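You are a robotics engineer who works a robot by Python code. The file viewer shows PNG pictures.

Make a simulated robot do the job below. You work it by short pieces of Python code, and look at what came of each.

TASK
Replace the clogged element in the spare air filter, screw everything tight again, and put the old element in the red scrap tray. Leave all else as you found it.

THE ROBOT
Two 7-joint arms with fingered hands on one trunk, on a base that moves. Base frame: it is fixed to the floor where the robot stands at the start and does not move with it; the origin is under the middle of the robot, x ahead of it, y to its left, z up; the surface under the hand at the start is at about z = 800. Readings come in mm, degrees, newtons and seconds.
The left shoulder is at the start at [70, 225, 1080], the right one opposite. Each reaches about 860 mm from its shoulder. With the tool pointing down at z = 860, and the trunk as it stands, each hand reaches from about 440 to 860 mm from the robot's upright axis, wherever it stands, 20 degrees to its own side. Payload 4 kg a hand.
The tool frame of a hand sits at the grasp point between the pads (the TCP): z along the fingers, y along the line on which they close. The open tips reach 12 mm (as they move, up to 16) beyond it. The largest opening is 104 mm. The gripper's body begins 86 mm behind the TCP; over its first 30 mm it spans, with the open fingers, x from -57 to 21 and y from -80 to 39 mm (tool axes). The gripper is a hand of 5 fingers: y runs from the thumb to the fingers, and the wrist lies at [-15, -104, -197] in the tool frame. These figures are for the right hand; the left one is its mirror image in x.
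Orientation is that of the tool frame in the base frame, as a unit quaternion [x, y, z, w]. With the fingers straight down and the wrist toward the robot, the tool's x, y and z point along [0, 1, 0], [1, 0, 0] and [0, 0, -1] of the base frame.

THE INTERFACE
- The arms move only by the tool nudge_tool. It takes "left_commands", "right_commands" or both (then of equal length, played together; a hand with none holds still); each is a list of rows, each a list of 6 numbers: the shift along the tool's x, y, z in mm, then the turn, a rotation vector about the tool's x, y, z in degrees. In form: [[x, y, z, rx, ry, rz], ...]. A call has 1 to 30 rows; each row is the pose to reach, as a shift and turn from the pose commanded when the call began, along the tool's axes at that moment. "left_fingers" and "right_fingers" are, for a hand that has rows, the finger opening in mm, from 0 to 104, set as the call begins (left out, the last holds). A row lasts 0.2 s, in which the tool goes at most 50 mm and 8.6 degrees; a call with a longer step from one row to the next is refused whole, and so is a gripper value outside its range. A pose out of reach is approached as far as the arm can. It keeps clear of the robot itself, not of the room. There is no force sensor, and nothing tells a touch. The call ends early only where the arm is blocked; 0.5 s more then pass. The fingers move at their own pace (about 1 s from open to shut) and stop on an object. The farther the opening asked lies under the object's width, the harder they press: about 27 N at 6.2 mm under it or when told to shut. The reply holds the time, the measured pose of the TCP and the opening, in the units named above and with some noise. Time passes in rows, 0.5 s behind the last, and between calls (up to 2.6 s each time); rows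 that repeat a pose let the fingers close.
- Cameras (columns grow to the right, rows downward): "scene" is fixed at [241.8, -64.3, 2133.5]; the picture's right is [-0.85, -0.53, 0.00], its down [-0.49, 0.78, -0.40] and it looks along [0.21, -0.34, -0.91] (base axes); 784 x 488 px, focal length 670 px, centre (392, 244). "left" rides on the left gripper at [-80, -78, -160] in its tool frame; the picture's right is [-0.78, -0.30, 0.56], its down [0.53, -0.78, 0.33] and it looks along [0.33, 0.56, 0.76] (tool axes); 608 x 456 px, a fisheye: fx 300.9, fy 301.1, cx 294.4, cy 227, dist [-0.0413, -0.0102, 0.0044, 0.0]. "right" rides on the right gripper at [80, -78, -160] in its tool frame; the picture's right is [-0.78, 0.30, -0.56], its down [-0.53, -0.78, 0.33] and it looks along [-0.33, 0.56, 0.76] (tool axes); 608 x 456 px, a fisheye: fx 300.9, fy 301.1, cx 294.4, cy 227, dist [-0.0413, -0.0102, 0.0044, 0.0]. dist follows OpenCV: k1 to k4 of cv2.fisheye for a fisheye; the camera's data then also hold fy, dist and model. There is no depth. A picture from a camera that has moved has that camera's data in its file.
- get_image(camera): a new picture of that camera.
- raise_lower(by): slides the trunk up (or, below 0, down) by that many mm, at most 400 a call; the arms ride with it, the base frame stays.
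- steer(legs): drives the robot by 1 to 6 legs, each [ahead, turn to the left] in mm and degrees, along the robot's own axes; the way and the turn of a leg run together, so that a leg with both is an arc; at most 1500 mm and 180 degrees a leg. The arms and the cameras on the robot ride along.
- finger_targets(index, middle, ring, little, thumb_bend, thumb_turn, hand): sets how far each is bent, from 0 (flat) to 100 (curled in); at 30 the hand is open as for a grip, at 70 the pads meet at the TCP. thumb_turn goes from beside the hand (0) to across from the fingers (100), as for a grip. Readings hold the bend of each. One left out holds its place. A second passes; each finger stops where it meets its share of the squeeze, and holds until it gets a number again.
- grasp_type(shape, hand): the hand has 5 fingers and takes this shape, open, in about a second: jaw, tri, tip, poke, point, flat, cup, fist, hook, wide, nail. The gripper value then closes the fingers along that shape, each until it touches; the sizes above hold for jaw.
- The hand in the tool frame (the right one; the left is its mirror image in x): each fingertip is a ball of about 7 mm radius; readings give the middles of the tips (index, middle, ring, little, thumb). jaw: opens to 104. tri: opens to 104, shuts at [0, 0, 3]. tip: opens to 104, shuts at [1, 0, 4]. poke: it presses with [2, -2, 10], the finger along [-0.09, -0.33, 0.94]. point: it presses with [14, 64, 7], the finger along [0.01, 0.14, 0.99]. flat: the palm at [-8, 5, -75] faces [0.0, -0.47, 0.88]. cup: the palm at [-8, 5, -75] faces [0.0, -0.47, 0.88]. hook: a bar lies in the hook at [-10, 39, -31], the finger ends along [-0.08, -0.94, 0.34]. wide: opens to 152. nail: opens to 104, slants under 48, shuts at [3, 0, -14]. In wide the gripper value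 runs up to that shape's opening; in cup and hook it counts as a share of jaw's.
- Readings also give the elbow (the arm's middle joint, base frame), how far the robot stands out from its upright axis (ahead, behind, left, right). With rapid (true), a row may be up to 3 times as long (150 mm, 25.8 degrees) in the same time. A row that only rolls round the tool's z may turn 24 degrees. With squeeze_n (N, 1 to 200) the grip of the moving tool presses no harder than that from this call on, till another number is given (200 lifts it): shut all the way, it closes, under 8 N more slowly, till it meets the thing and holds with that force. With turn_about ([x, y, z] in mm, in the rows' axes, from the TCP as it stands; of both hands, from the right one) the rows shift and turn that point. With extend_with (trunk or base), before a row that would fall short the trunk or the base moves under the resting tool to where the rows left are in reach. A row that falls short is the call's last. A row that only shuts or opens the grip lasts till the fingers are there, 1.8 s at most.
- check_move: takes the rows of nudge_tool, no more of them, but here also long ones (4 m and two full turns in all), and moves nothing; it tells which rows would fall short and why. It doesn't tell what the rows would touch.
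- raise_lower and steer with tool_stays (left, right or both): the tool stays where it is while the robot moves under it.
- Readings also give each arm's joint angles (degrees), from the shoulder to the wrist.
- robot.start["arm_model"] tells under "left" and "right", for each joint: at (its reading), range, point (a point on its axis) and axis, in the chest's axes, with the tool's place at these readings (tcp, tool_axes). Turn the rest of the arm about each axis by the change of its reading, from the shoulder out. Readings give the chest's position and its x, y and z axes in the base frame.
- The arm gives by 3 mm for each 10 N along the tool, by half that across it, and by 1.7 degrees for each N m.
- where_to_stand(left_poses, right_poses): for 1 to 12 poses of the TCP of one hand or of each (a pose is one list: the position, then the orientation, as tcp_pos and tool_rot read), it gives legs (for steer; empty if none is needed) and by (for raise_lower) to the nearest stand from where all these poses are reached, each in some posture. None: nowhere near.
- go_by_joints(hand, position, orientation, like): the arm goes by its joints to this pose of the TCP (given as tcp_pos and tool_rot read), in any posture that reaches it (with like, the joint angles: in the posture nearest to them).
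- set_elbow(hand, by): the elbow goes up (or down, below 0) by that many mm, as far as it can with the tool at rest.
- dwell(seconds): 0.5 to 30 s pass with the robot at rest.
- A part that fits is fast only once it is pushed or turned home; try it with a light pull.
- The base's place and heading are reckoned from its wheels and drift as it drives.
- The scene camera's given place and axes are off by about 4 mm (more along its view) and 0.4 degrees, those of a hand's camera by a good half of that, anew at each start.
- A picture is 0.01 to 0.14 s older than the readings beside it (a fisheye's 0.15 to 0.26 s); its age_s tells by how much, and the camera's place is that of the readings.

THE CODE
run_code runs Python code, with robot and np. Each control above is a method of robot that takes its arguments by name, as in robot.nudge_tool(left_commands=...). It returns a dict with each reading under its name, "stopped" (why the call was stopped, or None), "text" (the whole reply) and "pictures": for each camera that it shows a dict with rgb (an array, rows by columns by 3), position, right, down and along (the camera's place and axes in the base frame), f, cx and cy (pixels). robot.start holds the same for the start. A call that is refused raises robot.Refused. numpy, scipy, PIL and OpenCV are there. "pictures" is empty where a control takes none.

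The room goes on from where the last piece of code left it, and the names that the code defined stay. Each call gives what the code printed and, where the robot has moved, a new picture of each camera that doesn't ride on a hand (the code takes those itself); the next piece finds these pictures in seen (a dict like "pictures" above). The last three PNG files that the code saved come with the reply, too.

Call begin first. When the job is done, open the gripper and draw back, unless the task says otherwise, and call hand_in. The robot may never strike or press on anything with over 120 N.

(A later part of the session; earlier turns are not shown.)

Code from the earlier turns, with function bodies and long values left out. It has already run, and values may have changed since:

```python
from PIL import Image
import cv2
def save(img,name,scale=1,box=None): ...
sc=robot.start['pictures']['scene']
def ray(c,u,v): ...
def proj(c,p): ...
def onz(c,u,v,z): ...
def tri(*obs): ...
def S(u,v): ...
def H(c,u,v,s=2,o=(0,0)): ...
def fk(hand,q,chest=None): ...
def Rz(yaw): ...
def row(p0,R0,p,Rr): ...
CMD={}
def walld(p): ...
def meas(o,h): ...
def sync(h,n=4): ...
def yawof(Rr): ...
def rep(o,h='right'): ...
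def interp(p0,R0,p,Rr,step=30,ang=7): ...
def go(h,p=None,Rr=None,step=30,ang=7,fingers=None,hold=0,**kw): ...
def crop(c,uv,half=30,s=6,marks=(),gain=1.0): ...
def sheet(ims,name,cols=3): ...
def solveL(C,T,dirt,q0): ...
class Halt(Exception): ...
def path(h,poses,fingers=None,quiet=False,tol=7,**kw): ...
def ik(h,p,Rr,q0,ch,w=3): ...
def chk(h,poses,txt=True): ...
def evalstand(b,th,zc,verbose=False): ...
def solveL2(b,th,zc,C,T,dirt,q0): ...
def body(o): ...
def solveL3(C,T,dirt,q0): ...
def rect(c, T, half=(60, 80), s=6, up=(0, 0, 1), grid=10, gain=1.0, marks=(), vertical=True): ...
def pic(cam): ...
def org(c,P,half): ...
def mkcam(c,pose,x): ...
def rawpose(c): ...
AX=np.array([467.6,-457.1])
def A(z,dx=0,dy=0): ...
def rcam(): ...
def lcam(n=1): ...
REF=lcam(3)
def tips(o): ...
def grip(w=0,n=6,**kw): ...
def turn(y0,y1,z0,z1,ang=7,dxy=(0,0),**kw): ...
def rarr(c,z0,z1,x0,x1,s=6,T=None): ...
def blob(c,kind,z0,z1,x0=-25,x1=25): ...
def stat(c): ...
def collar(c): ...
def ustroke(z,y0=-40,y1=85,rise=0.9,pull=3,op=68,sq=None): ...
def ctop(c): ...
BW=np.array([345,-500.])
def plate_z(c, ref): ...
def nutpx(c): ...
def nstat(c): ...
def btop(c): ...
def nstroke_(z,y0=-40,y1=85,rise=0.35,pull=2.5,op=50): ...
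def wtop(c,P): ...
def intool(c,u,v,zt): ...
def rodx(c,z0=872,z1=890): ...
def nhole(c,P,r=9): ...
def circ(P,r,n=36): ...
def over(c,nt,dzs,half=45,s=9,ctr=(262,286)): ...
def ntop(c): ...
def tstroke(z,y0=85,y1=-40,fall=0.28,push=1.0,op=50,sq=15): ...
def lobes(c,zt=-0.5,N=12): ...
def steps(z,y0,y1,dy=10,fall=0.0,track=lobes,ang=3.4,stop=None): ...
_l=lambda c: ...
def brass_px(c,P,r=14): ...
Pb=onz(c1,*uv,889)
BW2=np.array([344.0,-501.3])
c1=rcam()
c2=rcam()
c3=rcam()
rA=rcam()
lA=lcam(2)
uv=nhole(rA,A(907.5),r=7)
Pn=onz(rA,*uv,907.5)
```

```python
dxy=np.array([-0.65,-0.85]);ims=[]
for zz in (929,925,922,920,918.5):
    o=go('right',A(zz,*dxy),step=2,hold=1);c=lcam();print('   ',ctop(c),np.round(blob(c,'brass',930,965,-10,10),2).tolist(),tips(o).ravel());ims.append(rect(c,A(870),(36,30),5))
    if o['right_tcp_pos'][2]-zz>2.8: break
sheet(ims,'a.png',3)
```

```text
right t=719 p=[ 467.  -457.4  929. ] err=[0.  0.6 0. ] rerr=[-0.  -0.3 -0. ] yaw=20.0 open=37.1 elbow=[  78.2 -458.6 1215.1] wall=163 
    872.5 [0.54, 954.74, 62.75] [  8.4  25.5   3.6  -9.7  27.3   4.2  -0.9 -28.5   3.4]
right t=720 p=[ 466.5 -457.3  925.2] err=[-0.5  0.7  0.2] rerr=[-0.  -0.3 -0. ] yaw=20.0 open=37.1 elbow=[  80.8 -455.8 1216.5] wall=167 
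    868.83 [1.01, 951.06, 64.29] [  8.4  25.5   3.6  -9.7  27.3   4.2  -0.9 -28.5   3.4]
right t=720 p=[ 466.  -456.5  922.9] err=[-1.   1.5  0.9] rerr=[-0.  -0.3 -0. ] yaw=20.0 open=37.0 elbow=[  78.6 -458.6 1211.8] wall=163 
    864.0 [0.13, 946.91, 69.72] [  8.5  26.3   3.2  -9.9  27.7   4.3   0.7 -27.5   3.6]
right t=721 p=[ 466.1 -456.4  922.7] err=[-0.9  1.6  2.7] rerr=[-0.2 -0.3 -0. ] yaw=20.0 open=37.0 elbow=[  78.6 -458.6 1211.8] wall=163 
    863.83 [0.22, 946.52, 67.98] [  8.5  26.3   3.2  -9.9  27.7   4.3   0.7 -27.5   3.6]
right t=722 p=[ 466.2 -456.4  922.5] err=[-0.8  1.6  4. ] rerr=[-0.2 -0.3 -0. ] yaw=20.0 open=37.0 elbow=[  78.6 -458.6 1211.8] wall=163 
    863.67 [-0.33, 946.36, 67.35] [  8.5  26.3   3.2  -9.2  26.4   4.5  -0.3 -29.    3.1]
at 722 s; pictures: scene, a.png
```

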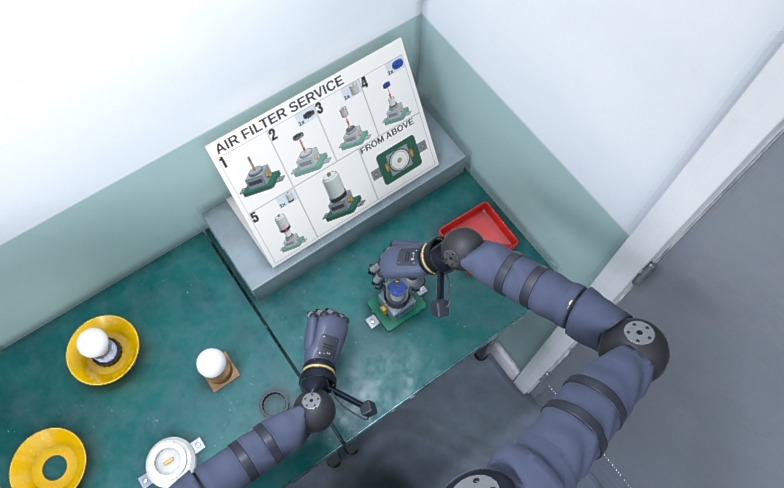

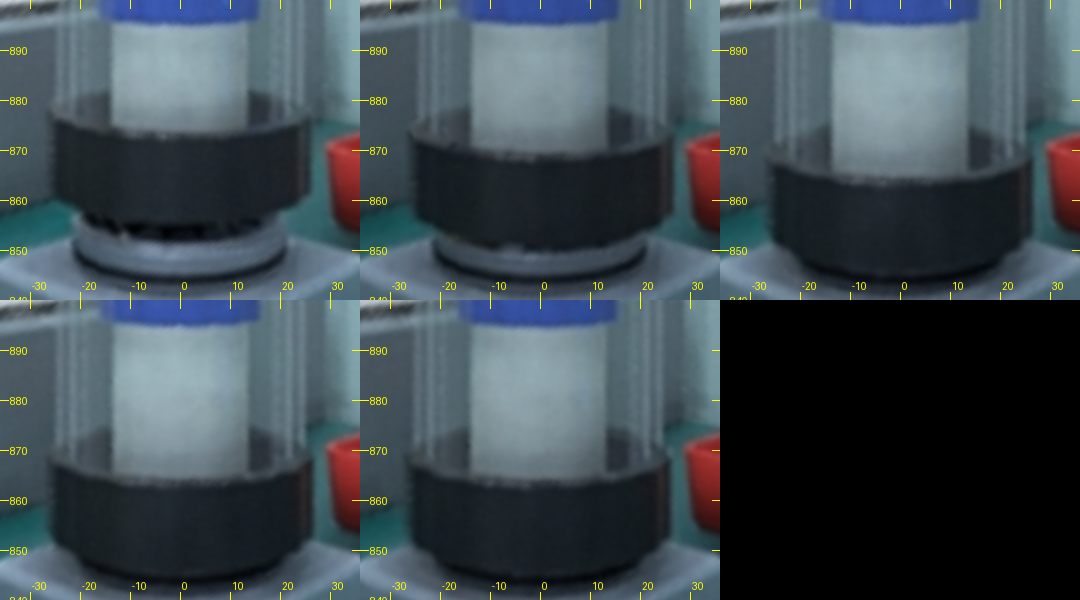

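```python
def bh(c):
    b=blob(c,'brass',930,965,-10,10);n=blob(c,'blue',888,930);return np.round([b[0]-n[0],b[1]-n[1],b[2],n[2]],2).tolist()
print('original',bh(REF))
go('right',A(920.8,-0.3,-0.3),quiet=True)
o=turn(20,-40,920.8,920.4,dxy=(-0.3,-0.3))
go('right',A(921.5),quiet=True);go('right',fingers=68,hold=3,quiet=True)
go('right',A(921.5),Rz(20),ang=20,quiet=True,hold=1);c=lcam(2);print(bh(c))
z=921.5;nb=0
for i in range(3):
    c,r_=tstroke(z,fall=0.7,push=1.0,op=68,sq=20);z-=0.7;nb+=1;print('== stroke',nb,bh(c))
sheet([rect(c,A(890),(45,65),5),crop(r_,(265,285),65,5)],'a.png')
```

```text
original [-0.04, 37.78, 79.1, 449.96]
right t=724 p=[ 468.1 -456.   921.4] err=[0.8 1.4 1. ] rerr=[-0.1 -0.3 -0.2] yaw=-40.2 open=37.5 elbow=[  82.3 -454.1 1198.3] wall=169 
  tips [  8.7  25.2   4.4  -8.7  27.    3.4  -1.4 -29.    3.2]
[0.19, 44.44, 74.77, 432.46]
right t=736 p=[ 468.3 -456.9  922.1] err=[0.7 0.2 2.3] rerr=[-0.3 -0.2  0.1] yaw=-39.9 open=37.7 elbow=[  80.6 -456.3 1198.9] wall=166 
  tips [  9.3  25.6   4.2  -9.4  26.7   4.3   0.8 -30.    2.8]
== stroke 1 [0.11, 43.7, 76.43, 444.72]
right t=748 p=[ 467.6 -456.4  920.1] err=[0.  0.7 1. ] rerr=[-0.  -0.5  0.3] yaw=-39.7 open=38.2 elbow=[  84.5 -459.4 1210.9] wall=165 
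  tips [ 10.5  25.9   4.1  -9.2  26.4   4.2   1.4 -29.1   3. ]
== stroke 2 [0.07, 43.01, 76.89, 434.17]
right t=760 p=[ 468.1 -457.8  918.6] err=[ 0.5 -0.7  0.2] rerr=[-0.3 -0.4  0.3] yaw=-39.7 open=36.6 elbow=[  86.2 -460.  1213. ] wall=165 
  tips [  7.4  26.    4.7  -9.9  25.4   4.2   0.6 -29.5   2.8]
== stroke 3 [0.06, 42.38, 77.76, 447.82]
at 764 s; pictures: scene, a.png
```

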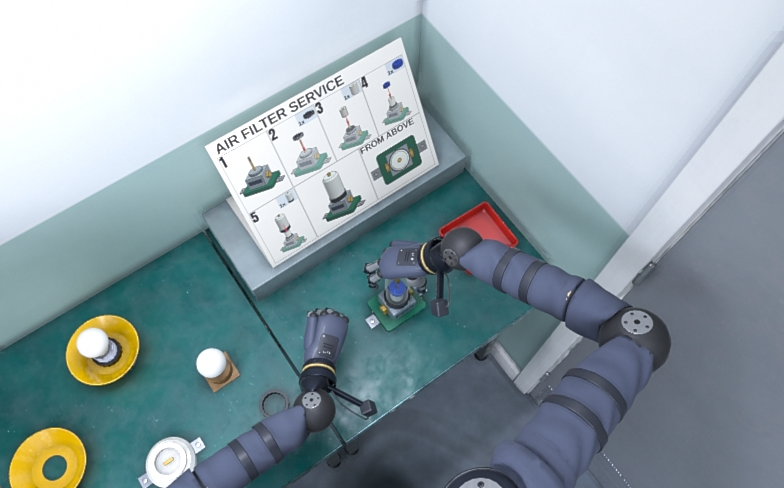

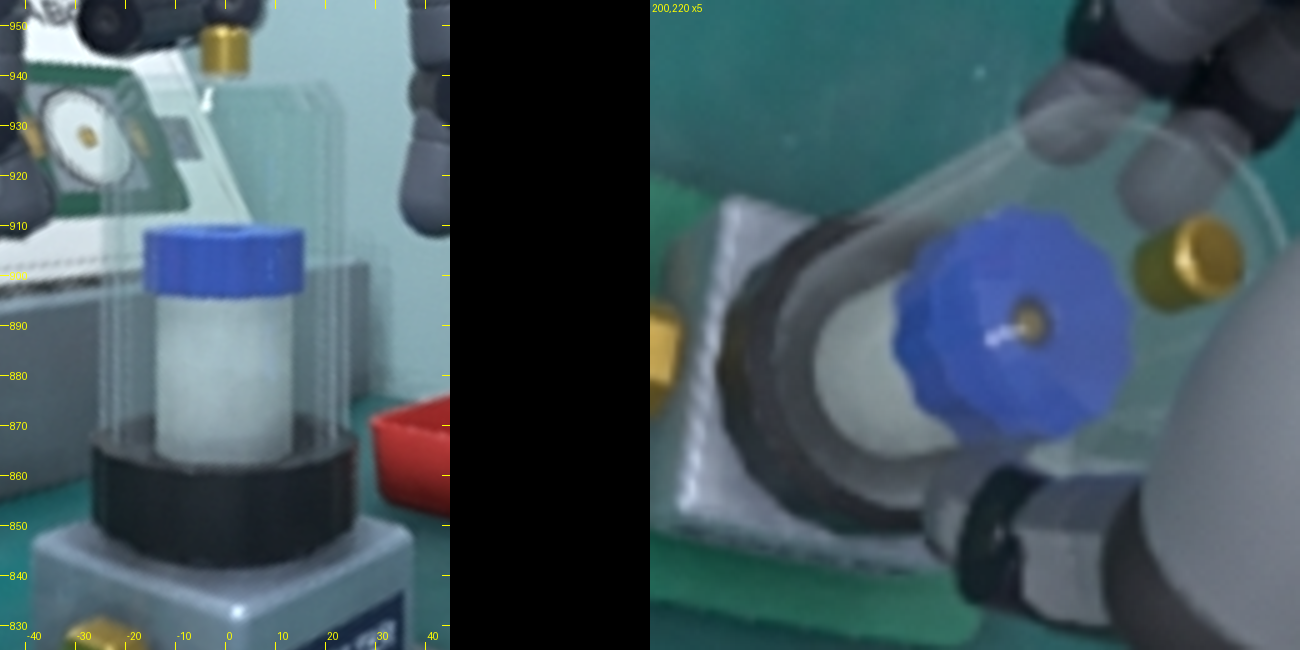

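```python
for i in range(5):
    c,r_=tstroke(z,fall=0.7,push=0.7,op=68,sq=20);z-=0.7;nb+=1;h=bh(c);print('== stroke',nb,h)
    if h[1]<39.3: break
sheet([rect(c,A(890),(45,65),5),rect(REF,A(890),(45,65),5),crop(r_,(265,285),65,5)],'a.png')
```

```text
right t=772 p=[ 467.6 -458.   919.7] err=[ 0.  -0.9  1.7] rerr=[-0.  -0.5 -0.2] yaw=-40.2 open=37.9 elbow=[  90.4 -462.9 1220.2] wall=164 
  tips [  8.7  26.3   3.9  -8.9  27.6   4.5  -0.2 -28.    2.9]
== stroke 4 [0.13, 41.59, 75.34, 425.7]
right t=784 p=[ 467.5 -457.2  919.4] err=[-0.1 -0.1  2.1] rerr=[ 0.  -0.1 -0.1] yaw=-40.1 open=37.8 elbow=[  92.7 -459.7 1224. ] wall=168 
  tips [  9.1  27.6   4.2 -11.1  26.2   4.2   0.6 -28.4   3. ]
== stroke 5 [0.14, 40.9, 78.26, 436.04]
right t=796 p=[ 468.9 -456.7  917.5] err=[1.3 0.4 0.9] rerr=[-0.1 -0.2  0.2] yaw=-39.8 open=37.6 elbow=[  97.8 -463.2 1228.9] wall=166 
  tips [  8.5  26.2   3.9  -8.7  27.6   4.   -0.1 -29.3   3. ]
== stroke 6 [0.06, 40.14, 78.74, 444.43]
right t=808 p=[ 467.8 -457.7  917.5] err=[ 0.2 -0.6  1.6] rerr=[-0.2 -0.7  0.1] yaw=-39.9 open=36.9 elbow=[  97.6 -463.5 1233.9] wall=166 
  tips [  8.8  25.9   3.8  -8.8  26.7   3.9   1.5 -28.1   3.5]
== stroke 7 [0.06, 39.38, 80.53, 445.47]
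right t=820 p=[ 467.6 -458.   916.6] err=[ 0.  -0.9  1.4] rerr=[ 0.1 -0.3  0.2] yaw=-39.8 open=37.4 elbow=[  97.8 -465.1 1233. ] wall=165 
  tips [  9.8  26.6   4.5 -10.6  25.5   4.4  -1.3 -29.    4.2]
== stroke 8 [0.1, 38.62, 79.61, 442.13]
at 824 s; pictures: scene, a.png
```

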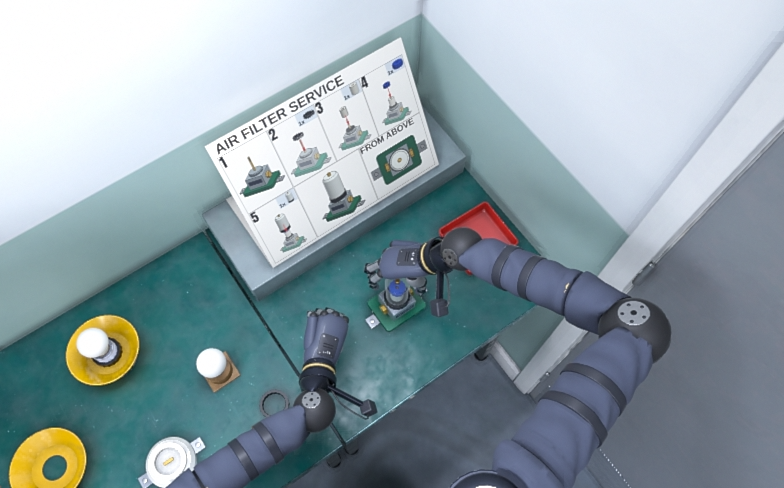

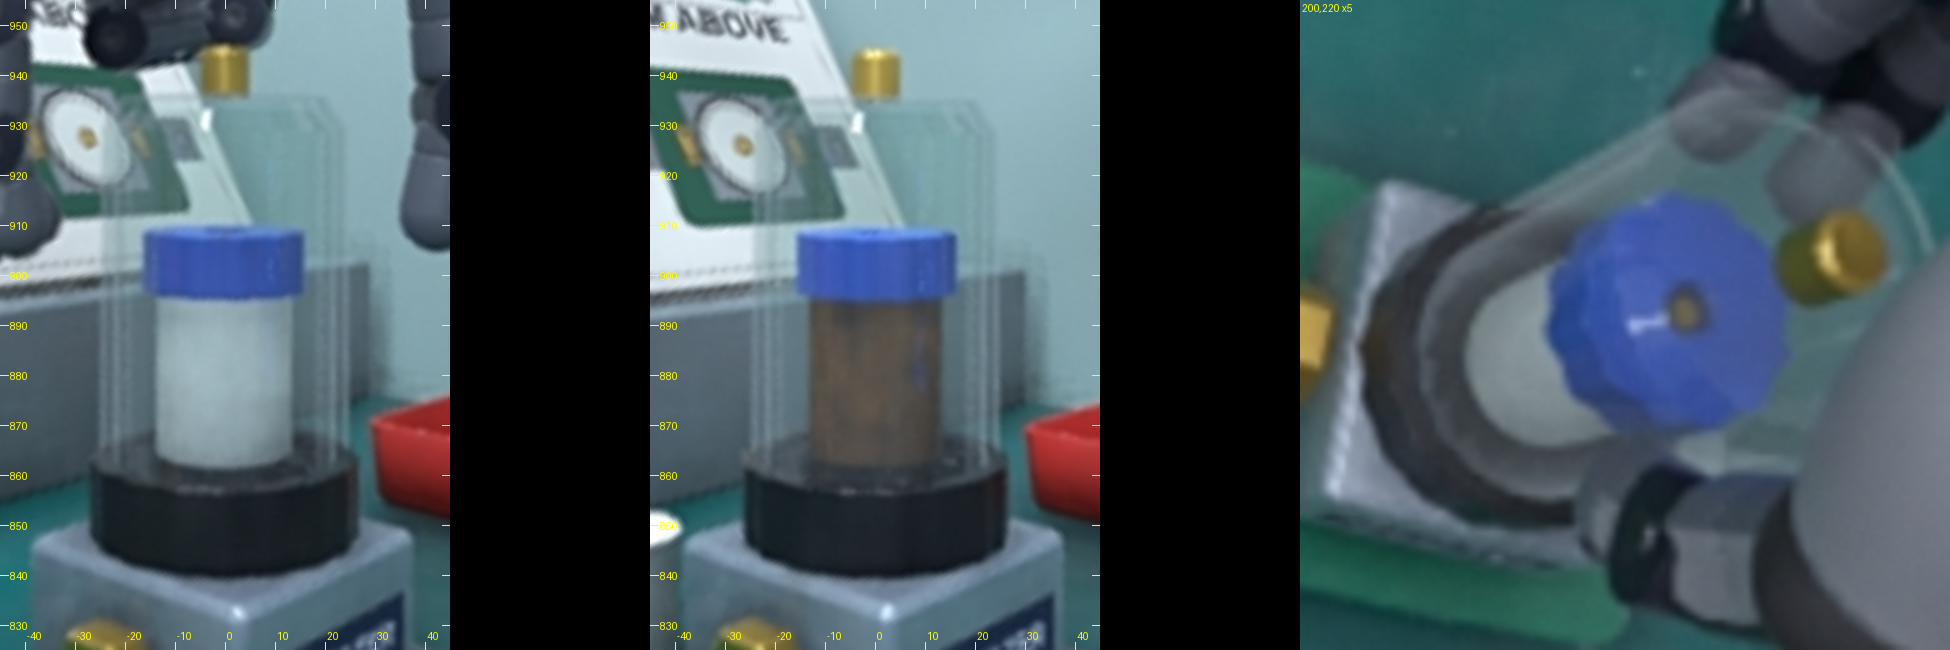

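```python
def cedge(c,zc=845.5):
    p,Rr=c['cmd'];uv=nhole(c,A(907.5),r=7);Pn=onz(c,*uv,907.5);ct=Rr.inv().apply(np.array([Pn[0],Pn[1],zc])-p)
    th=np.radians(np.arange(-85,5,1.0));rr=np.arange(23,30.5,0.1)
    P=ct+np.stack([np.outer(np.cos(th),rr),np.outer(np.sin(th),rr),np.zeros((len(th),len(rr)))],-1).reshape(-1,3)
    q=proj(c,p+Rr.apply(P)).reshape(len(th),len(rr),2).astype(np.float32)
    b=cv2.remap(c['rgb'],q[...,0],q[...,1],cv2.INTER_CUBIC).astype(float).mean(2)
    g=np.clip(np.gradient(cv2.GaussianBlur(b,(0,0),2),axis=1),0,None)**3;e=(g*rr).sum(1)/g.sum(1)
    return th,e
def clobes(c,N=None):
    N=N or NC;th,e=cedge(c)
    M=np.c_[np.ones_like(th),np.cos(th),np.sin(th),np.cos(2*th),np.sin(2*th),np.cos(N*th),np.sin(N*th)]
    k=np.linalg.lstsq(M,e,rcond=None)[0];return np.degrees(np.arctan2(k[6],k[5]))/N,np.hypot(k[5],k[6])
print([(N,np.round(clobes(r_,N),2).tolist()) for N in (10,12,14,15,16,18,20,24)])
go('right',A(z),Rz(85),ang=15,quiet=True,hold=2)
go('right',fingers=0,hold=5,quiet=True,squeeze_n=200)
stopb=lambda o,e: abs(tips(o)[2,0])>7.5 or e>1.3 or tips(o)[2,2]<0 or np.linalg.norm(np.array(o['right_tcp_pos'])[:2]-AX)>4.5
cs=steps(z-0.5,85,-35,dy=8,fall=0.6,track=None,ang=4,stop=stopb)
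sheet([crop(x,(245,295),45,4) for x in cs[::3]+cs[-1:]],'a.png',4)
```

```text
[(10, [-16.15, 0.1]), (12, [14.03, 0.08]), (14, [11.88, 0.17]), (15, [9.38, 0.22]), (16, [6.86, 0.26]), (18, [2.2, 0.23]), (20, [-0.25, 0.11]), (24, [-1.97, 0.08])]
y=85 yawerr=+0.2 err=[0.8 1.2 2.6] inhand=0.0 world=25.2 amp=0.00 tips=[  8.7  24.5  -8.9  24.7  -0.1 -30.9]
y=77 yawerr=+0.5 err=[0.6 1.1 1.3] inhand=0.0 world=17.5 amp=0.00 tips=[  8.7  24.5  -9.3  24.7  -2.6 -29.7]
y=69 yawerr=+0.6 err=[0.9 1.2 1.3] inhand=0.0 world=9.6 amp=0.00 tips=[  9.1  23.4  -9.3  24.7  -2.6 -29.7]
y=61 yawerr=+0.5 err=[ 0.7  1.8 -0.4] inhand=0.0 world=1.5 amp=0.00 tips=[  8.8  24.5  -9.3  24.7  -2.6 -29.7]
y=53 yawerr=+1.0 err=[ 0.7  1.8 -0.4] inhand=0.0 world=24.0 amp=0.00 tips=[  9.4  24.1  -9.3  24.7  -2.6 -29.7]
y=45 yawerr=+1.8 err=[-0.7  1.9  0.2] inhand=0.0 world=16.8 amp=0.00 tips=[  9.7  23.7  -8.5  26.1  -6.7 -30.3]
at 833 s; pictures: scene, a.png
```

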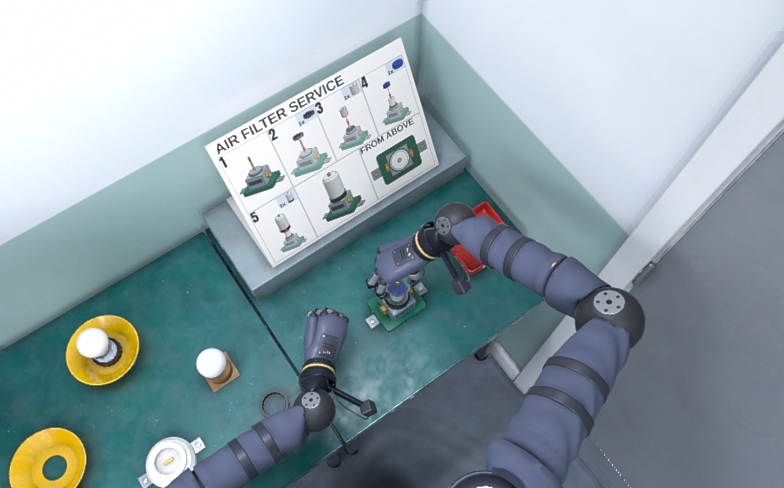

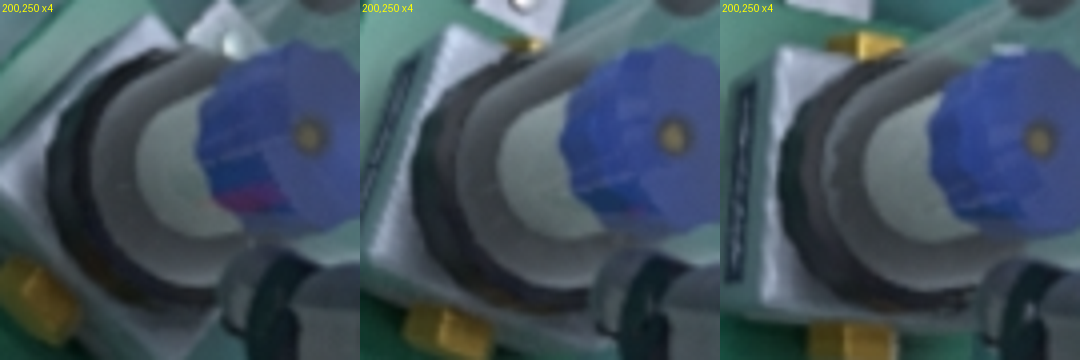

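```python
NC=16
for x in cs:
    ph,am=clobes(x);y=yawof(x['cmd'][1]);print(round(y),round(ph%22.5,1),'world',round((y-ph)%22.5,1),round(am,2))
o=go('right',A(z),Rz(50),quiet=True)
o=go('right',fingers=68,hold=3,quiet=True)
o=go('right',A(z),Rz(20),ang=15,hold=2);c=lcam(3);r_=rcam();print(bh(c),bh(REF),ctop(c),ctop(REF));ph,am=clobes(r_);print('world',(20-ph)%22.5,am)
sheet([rect(c,A(890),(45,65),5),rect(REF,A(890),(45,65),5)],'a.png')
```

```text
85 13.1 world 4.4 0.21
77 7.0 world 2.5 0.24
69 7.2 world 16.8 0.19
61 3.9 world 12.1 0.17
53 5.2 world 2.8 0.17
45 18.2 world 4.3 0.1
right t=837 p=[ 467.8 -456.3  916.5] err=[0.2 0.8 0.6] rerr=[0.1 0.1 0. ] yaw=20.0 open=66.4 elbow=[  95.3 -467.3 1244.2] wall=162 
[0.04, 38.6, 80.84, 439.9] [-0.04, 37.78, 79.1, 449.96] 861.17 856.0
world 9.512777758329037 0.19203818359605393
at 837 s; pictures: scene, a.png
```

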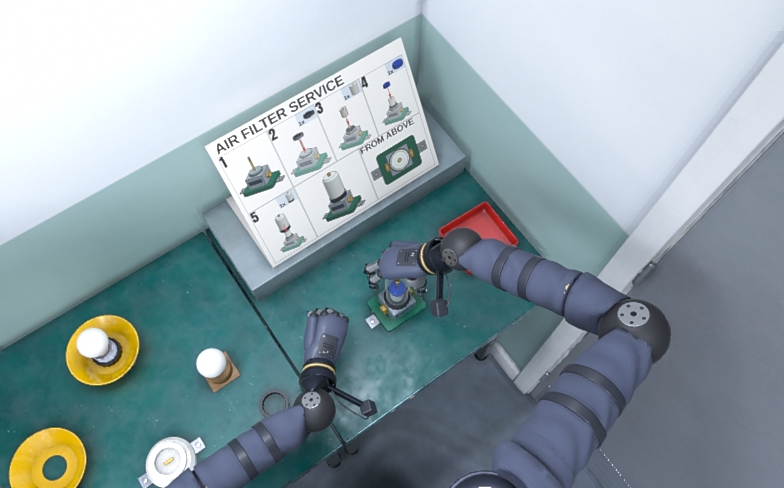

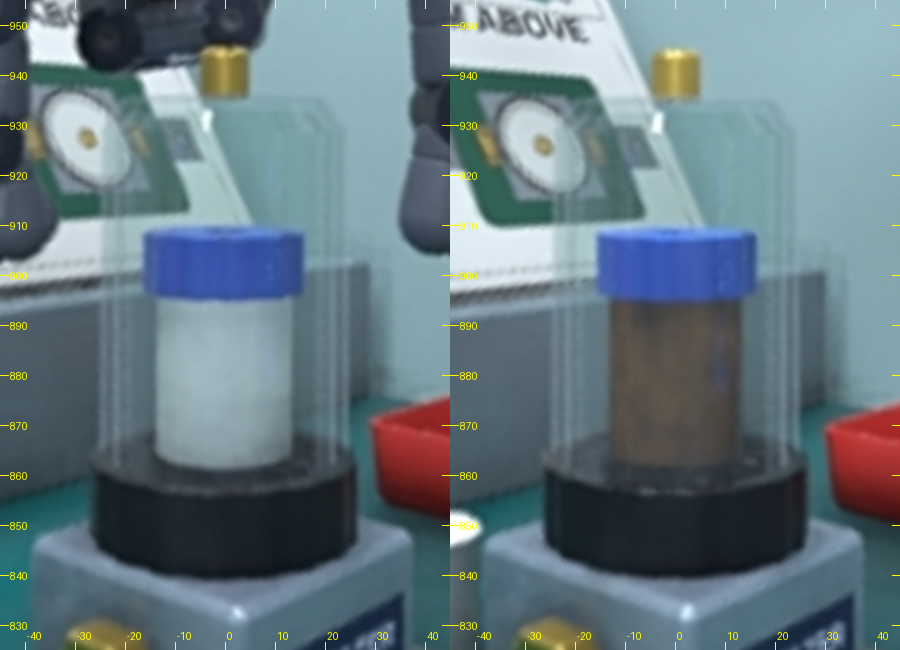

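```python
ph0=[(20-clobes(rcam())[0])%22.5 for i in range(2)]
go('right',A(z),Rz(40),ang=10,quiet=True,hold=2)
go('right',fingers=0,hold=5,quiet=True,squeeze_n=200)
stopb=lambda o,e: abs(tips(o)[2,0])>7.5 or e>1.55 or tips(o)[2,2]<0 or np.linalg.norm(np.array(o['right_tcp_pos'])[:2]-AX)>4.5
cs=steps(z-0.3,40,10,dy=3,track=None,ang=1.5,stop=stopb)
y=yawof(CMD['right'][1])
print([round((yawof(x['cmd'][1])-clobes(x)[0])%22.5,1) for x in cs])
go('right',A(z),Rz(y+4),quiet=True)
o=go('right',fingers=68,hold=3,quiet=True)
o=go('right',A(z),Rz(20),ang=15,hold=2);c=lcam(3);r2=rcam();print(bh(c),ph0,(20-clobes(r2)[0])%22.5)
sheet([crop(r_,(245,295),45,6),crop(r2,(245,295),45,6)],'a.png')
```

```text
y=40 yawerr=+0.2 err=[-1.5 -0.7  0.5] inhand=0.0 world=10.2 amp=0.00 tips=[  8.4  26.6  -9.3  27.5  -1.4 -28.9]
y=37 yawerr=+0.3 err=[-0.5  1.1  1.4] inhand=0.0 world=7.3 amp=0.00 tips=[  8.7  26.4  -9.3  27.5  -2.  -27.9]
y=34 yawerr=+0.7 err=[-0.7  1.6  0.6] inhand=0.0 world=4.7 amp=0.00 tips=[  8.7  26.4  -9.3  27.5  -2.1 -27.2]
y=31 yawerr=+1.0 err=[-0.9  1.9  0.6] inhand=0.0 world=2.0 amp=0.00 tips=[  9.3  25.8  -9.3  27.5  -3.3 -27.6]
y=28 yawerr=+1.3 err=[-1.3  1.8  0.9] inhand=0.0 world=29.3 amp=0.00 tips=[ 10.1  25.4  -7.6  28.4  -5.4 -27.4]
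y=25 yawerr=+1.7 err=[-1.2  1.   0.7] inhand=0.0 world=26.7 amp=0.00 tips=[ 10.1  26.3  -7.8  26.7  -5.4 -27.4]
[np.float64(7.0), np.float64(9.3), np.float64(8.4), np.float64(5.7), np.float64(6.8), np.float64(6.7)]
right t=848 p=[ 467.4 -456.3  916.3] err=[-0.2  0.8  0.4] rerr=[ 0.3 -0.1  0.1] yaw=20.1 open=68.0 elbow=[  94.6 -466.4 1244.6] wall=162 
[0.09, 38.36, 76.26, 443.53] [np.float64(9.551832368497763), np.float64(9.471199586044632)] 9.816224949889243
at 848 s; pictures: scene, a.png
```

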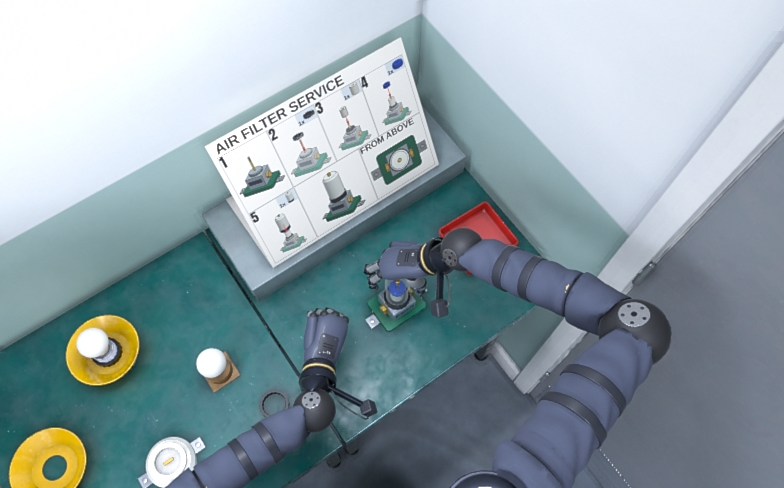

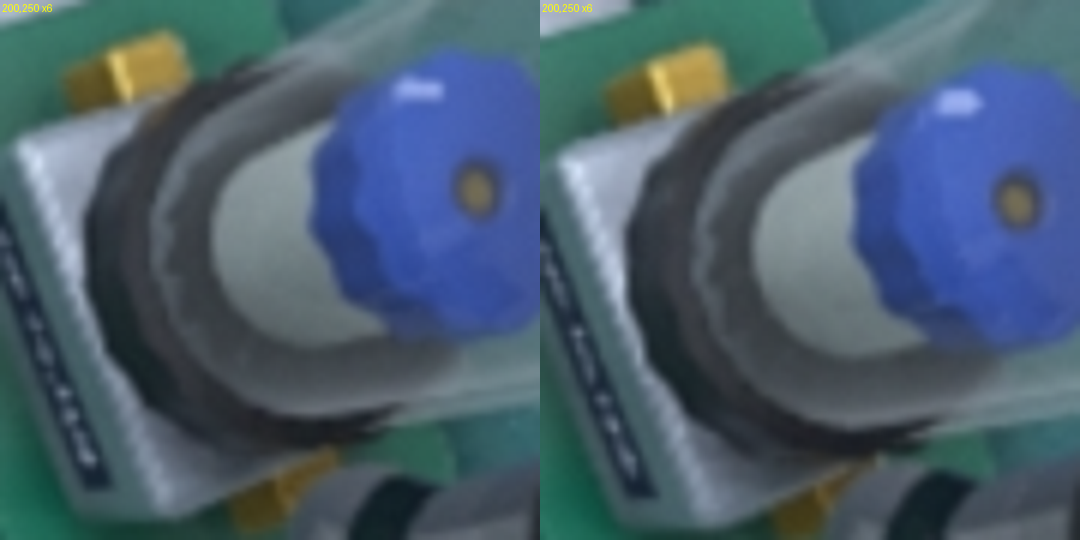

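```python
o=go('right',A(965),step=8,quiet=True)
o=go('right',[472,-455,1060],Rz(20),fingers=104,hold=2)
c=lcam(6);print('now',bh(c),stat(c));print('orig',bh(REF),stat(REF))
def prof(c,x0,x1,z0,z1,f):
    a,X,Z=rarr(c,z0,z1,x0,x1,s=12);return Z[:,0],f(a).mean(1)
def edges(c):
    z_,b=prof(c,-10,10,885,918,lambda a:a[...,2]-(a[...,0]+a[...,1])/2);g=np.gradient(b)
    def pk(z_,g):
        w=np.clip(g-0.4*g.max(),0,None);return round(float((w*z_).sum()/w.sum()),2)
    z2,y=prof(c,-3,3,930,952,lambda a:(a[...,0]+a[...,1])/2-a[...,2]);g2=np.gradient(y)
    z3,k=prof(c,-8,8,835,845,lambda a:a.mean(2))
    return dict(nut_top=pk(z_,g),nut_bot=pk(z_,-g),brass_top=pk(z2,g2),brass_bot=pk(z2,-g2),collar_bot=pk(z3,np.gradient(k)))
print(edges(c));print(edges(REF))
sheet([rect(c,A(890),(45,65),6),rect(REF,A(890),(45,65),6)],'a.png')
save(rcam()['rgb'],'r.png',2)
```

```text
right t=852 p=[ 472.4 -455.9 1062.9] err=[ 0.4 -0.9  2.9] rerr=[ 0.3 -0.   0.1] yaw=20.1 open=98.0 elbow=[  72.4 -461.8 1275.9] wall=158 
now [0.14, 38.01, 79.04, 460.24] [-0.05, 940.6, 79.04, -0.19, 902.59, 460.24, -20.49, 821.72]
orig [-0.04, 37.78, 79.1, 449.96] [0.14, 940.15, 79.1, 0.18, 902.37, 449.96, -20.33, 821.84]
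{'nut_top': 909.77, 'nut_bot': 895.12, 'brass_top': 945.49, 'brass_bot': 935.9, 'collar_bot': 839.04}
{'nut_top': 909.39, 'nut_bot': 894.82, 'brass_top': 944.97, 'brass_bot': 935.6, 'collar_bot': 839.26}
at 857 s; pictures: scene, a.png, r.png
```

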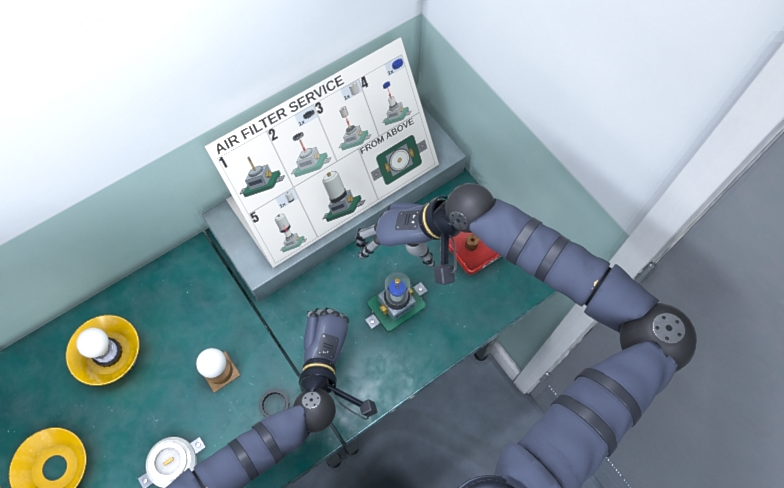

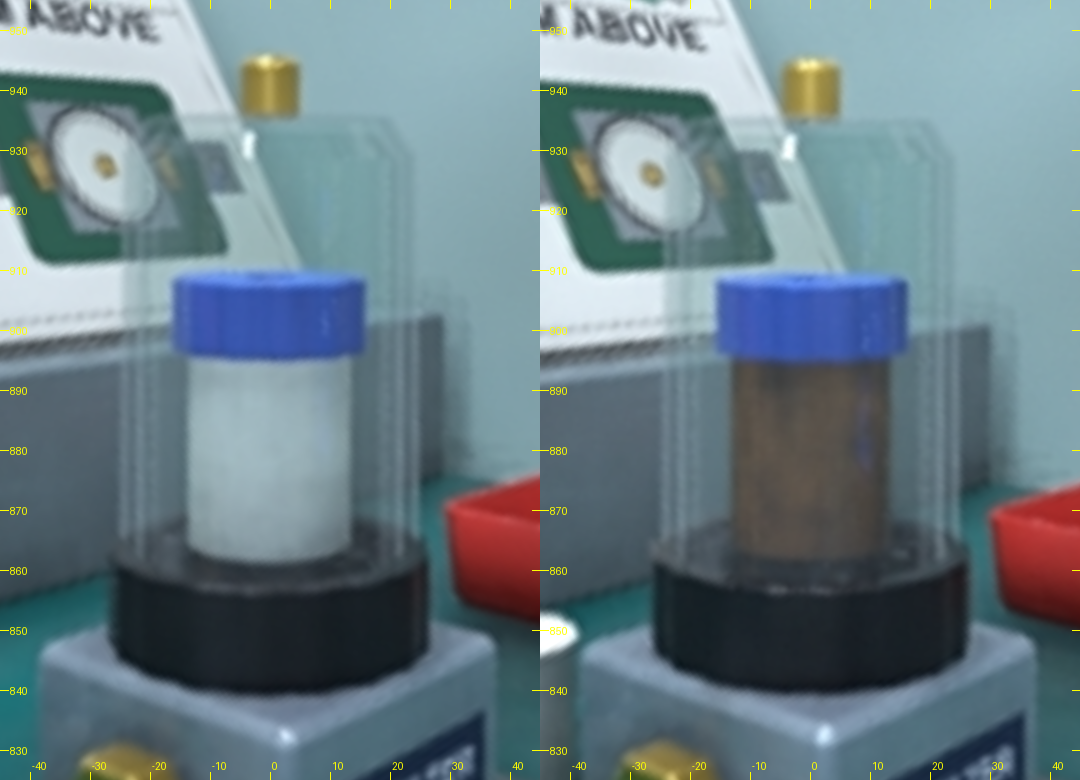

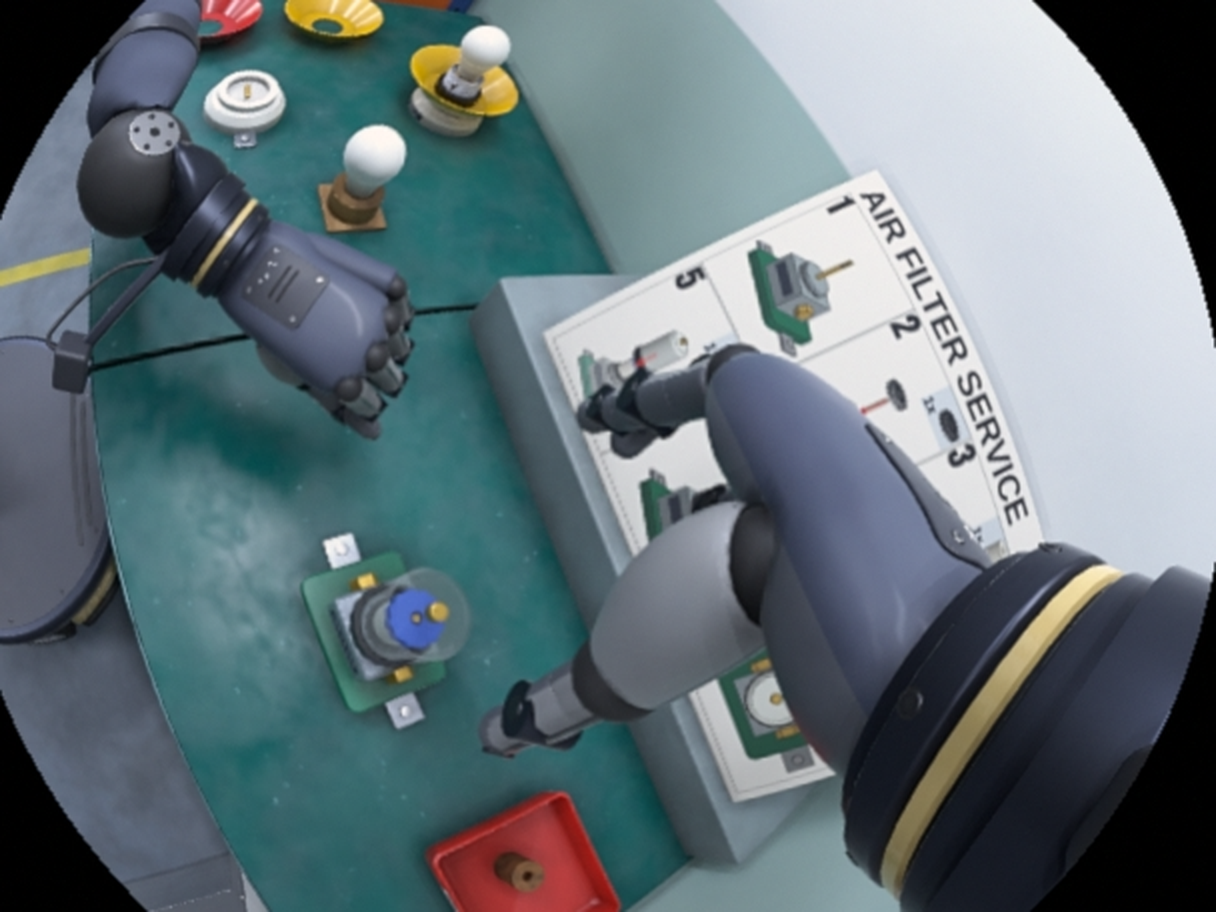

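```python
pL_,RL_=CMD['left']
o=go('left',pL_+[-10,40,90],step=15)
o=go('left',pL_+[-30,130,250],step=20)
robot.grasp_type(shape='jaw',hand='left');robot.grasp_type(shape='jaw',hand='right')
o=go('left',fingers=104,hold=2)
o=go('right',[400,-440,1130],Rz(0),step=20,fingers=104)
o=robot.dwell(seconds=3);print(o['left_opening'],o['right_opening'])
s3=pic('scene')
sheet([Image.fromarray(sc['rgb']),Image.fromarray(s3['rgb'])],'a.png',2)
save(rcam()['rgb'],'r.png',2)
```

```text
left t=861 p=[ 546.9 -299.9  962.8] err=[0.8 1.4 0.5] rerr=[0.  0.2 0.2] yaw=-83.3 open=0.0 elbow=[ 582.   143.1 1062.1] wall=913 
left t=864 p=[ 526.9 -211.5 1120.6] err=[ 0.8 -0.2 -1.7] rerr=[-0.   0.1  0.1] yaw=-83.4 open=0.0 elbow=[ 631.9  162.8 1119.9] wall=951 
left t=868 p=[ 527.3 -212.4 1123.4] err=[ 1.2 -1.1  1.1] rerr=[0.  0.2 0.2] yaw=-83.3 open=102.9 elbow=[ 631.6  162.8 1118.2] wall=951 
right t=869 p=[ 398.3 -439.7 1132.5] err=[-1.7  0.3  2.5] rerr=[ 0.  -0.3  0.3] yaw=0.3 open=98.2 elbow=[ -10.9 -425.5 1275.4] wall=159 
102.9 98.2
at 872 s; pictures: scene, a.png, r.png
```

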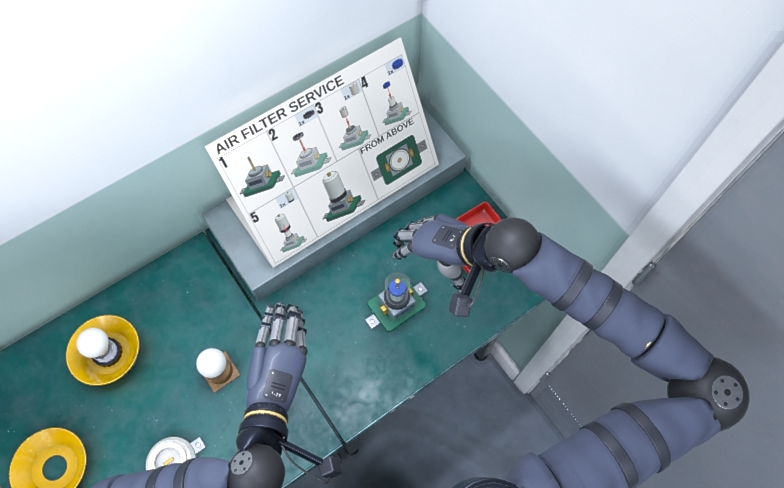

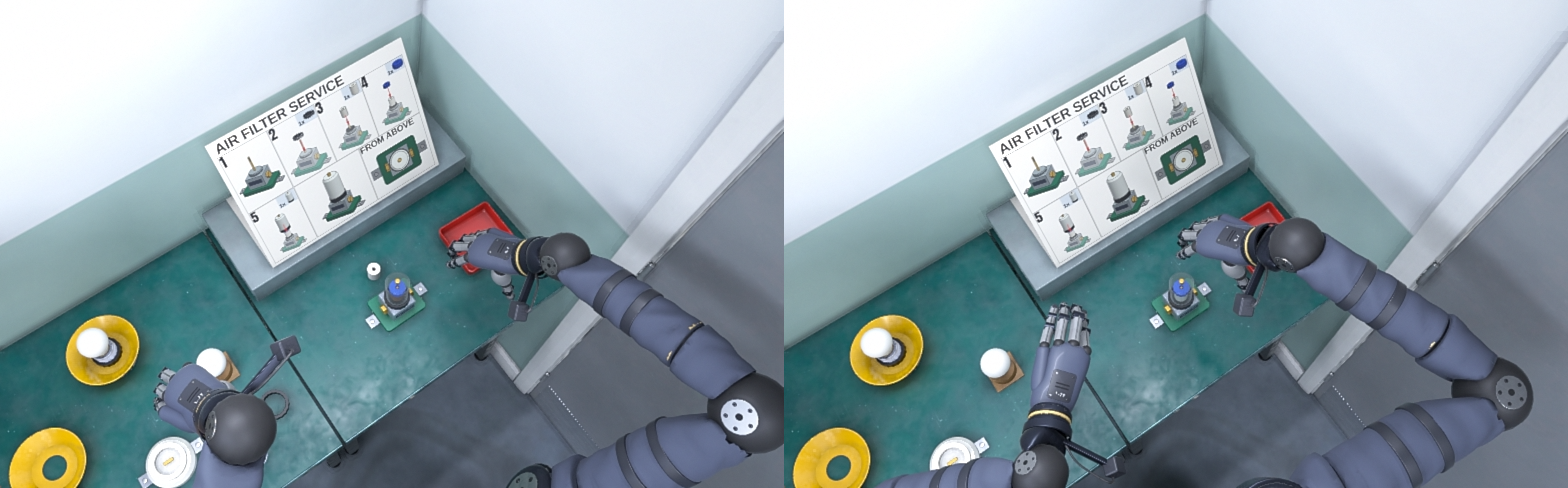

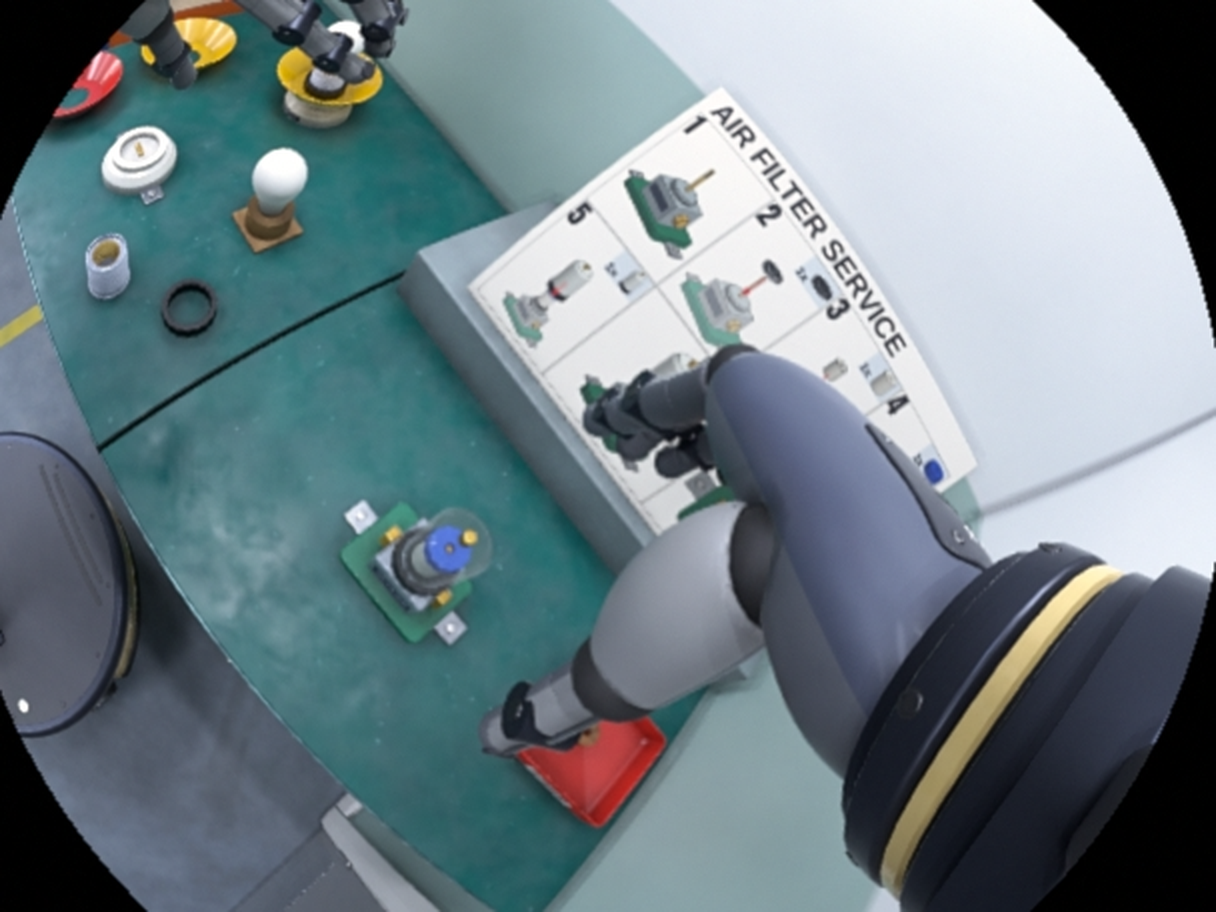

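Request:
hand_in()

```text
Handed in.
```

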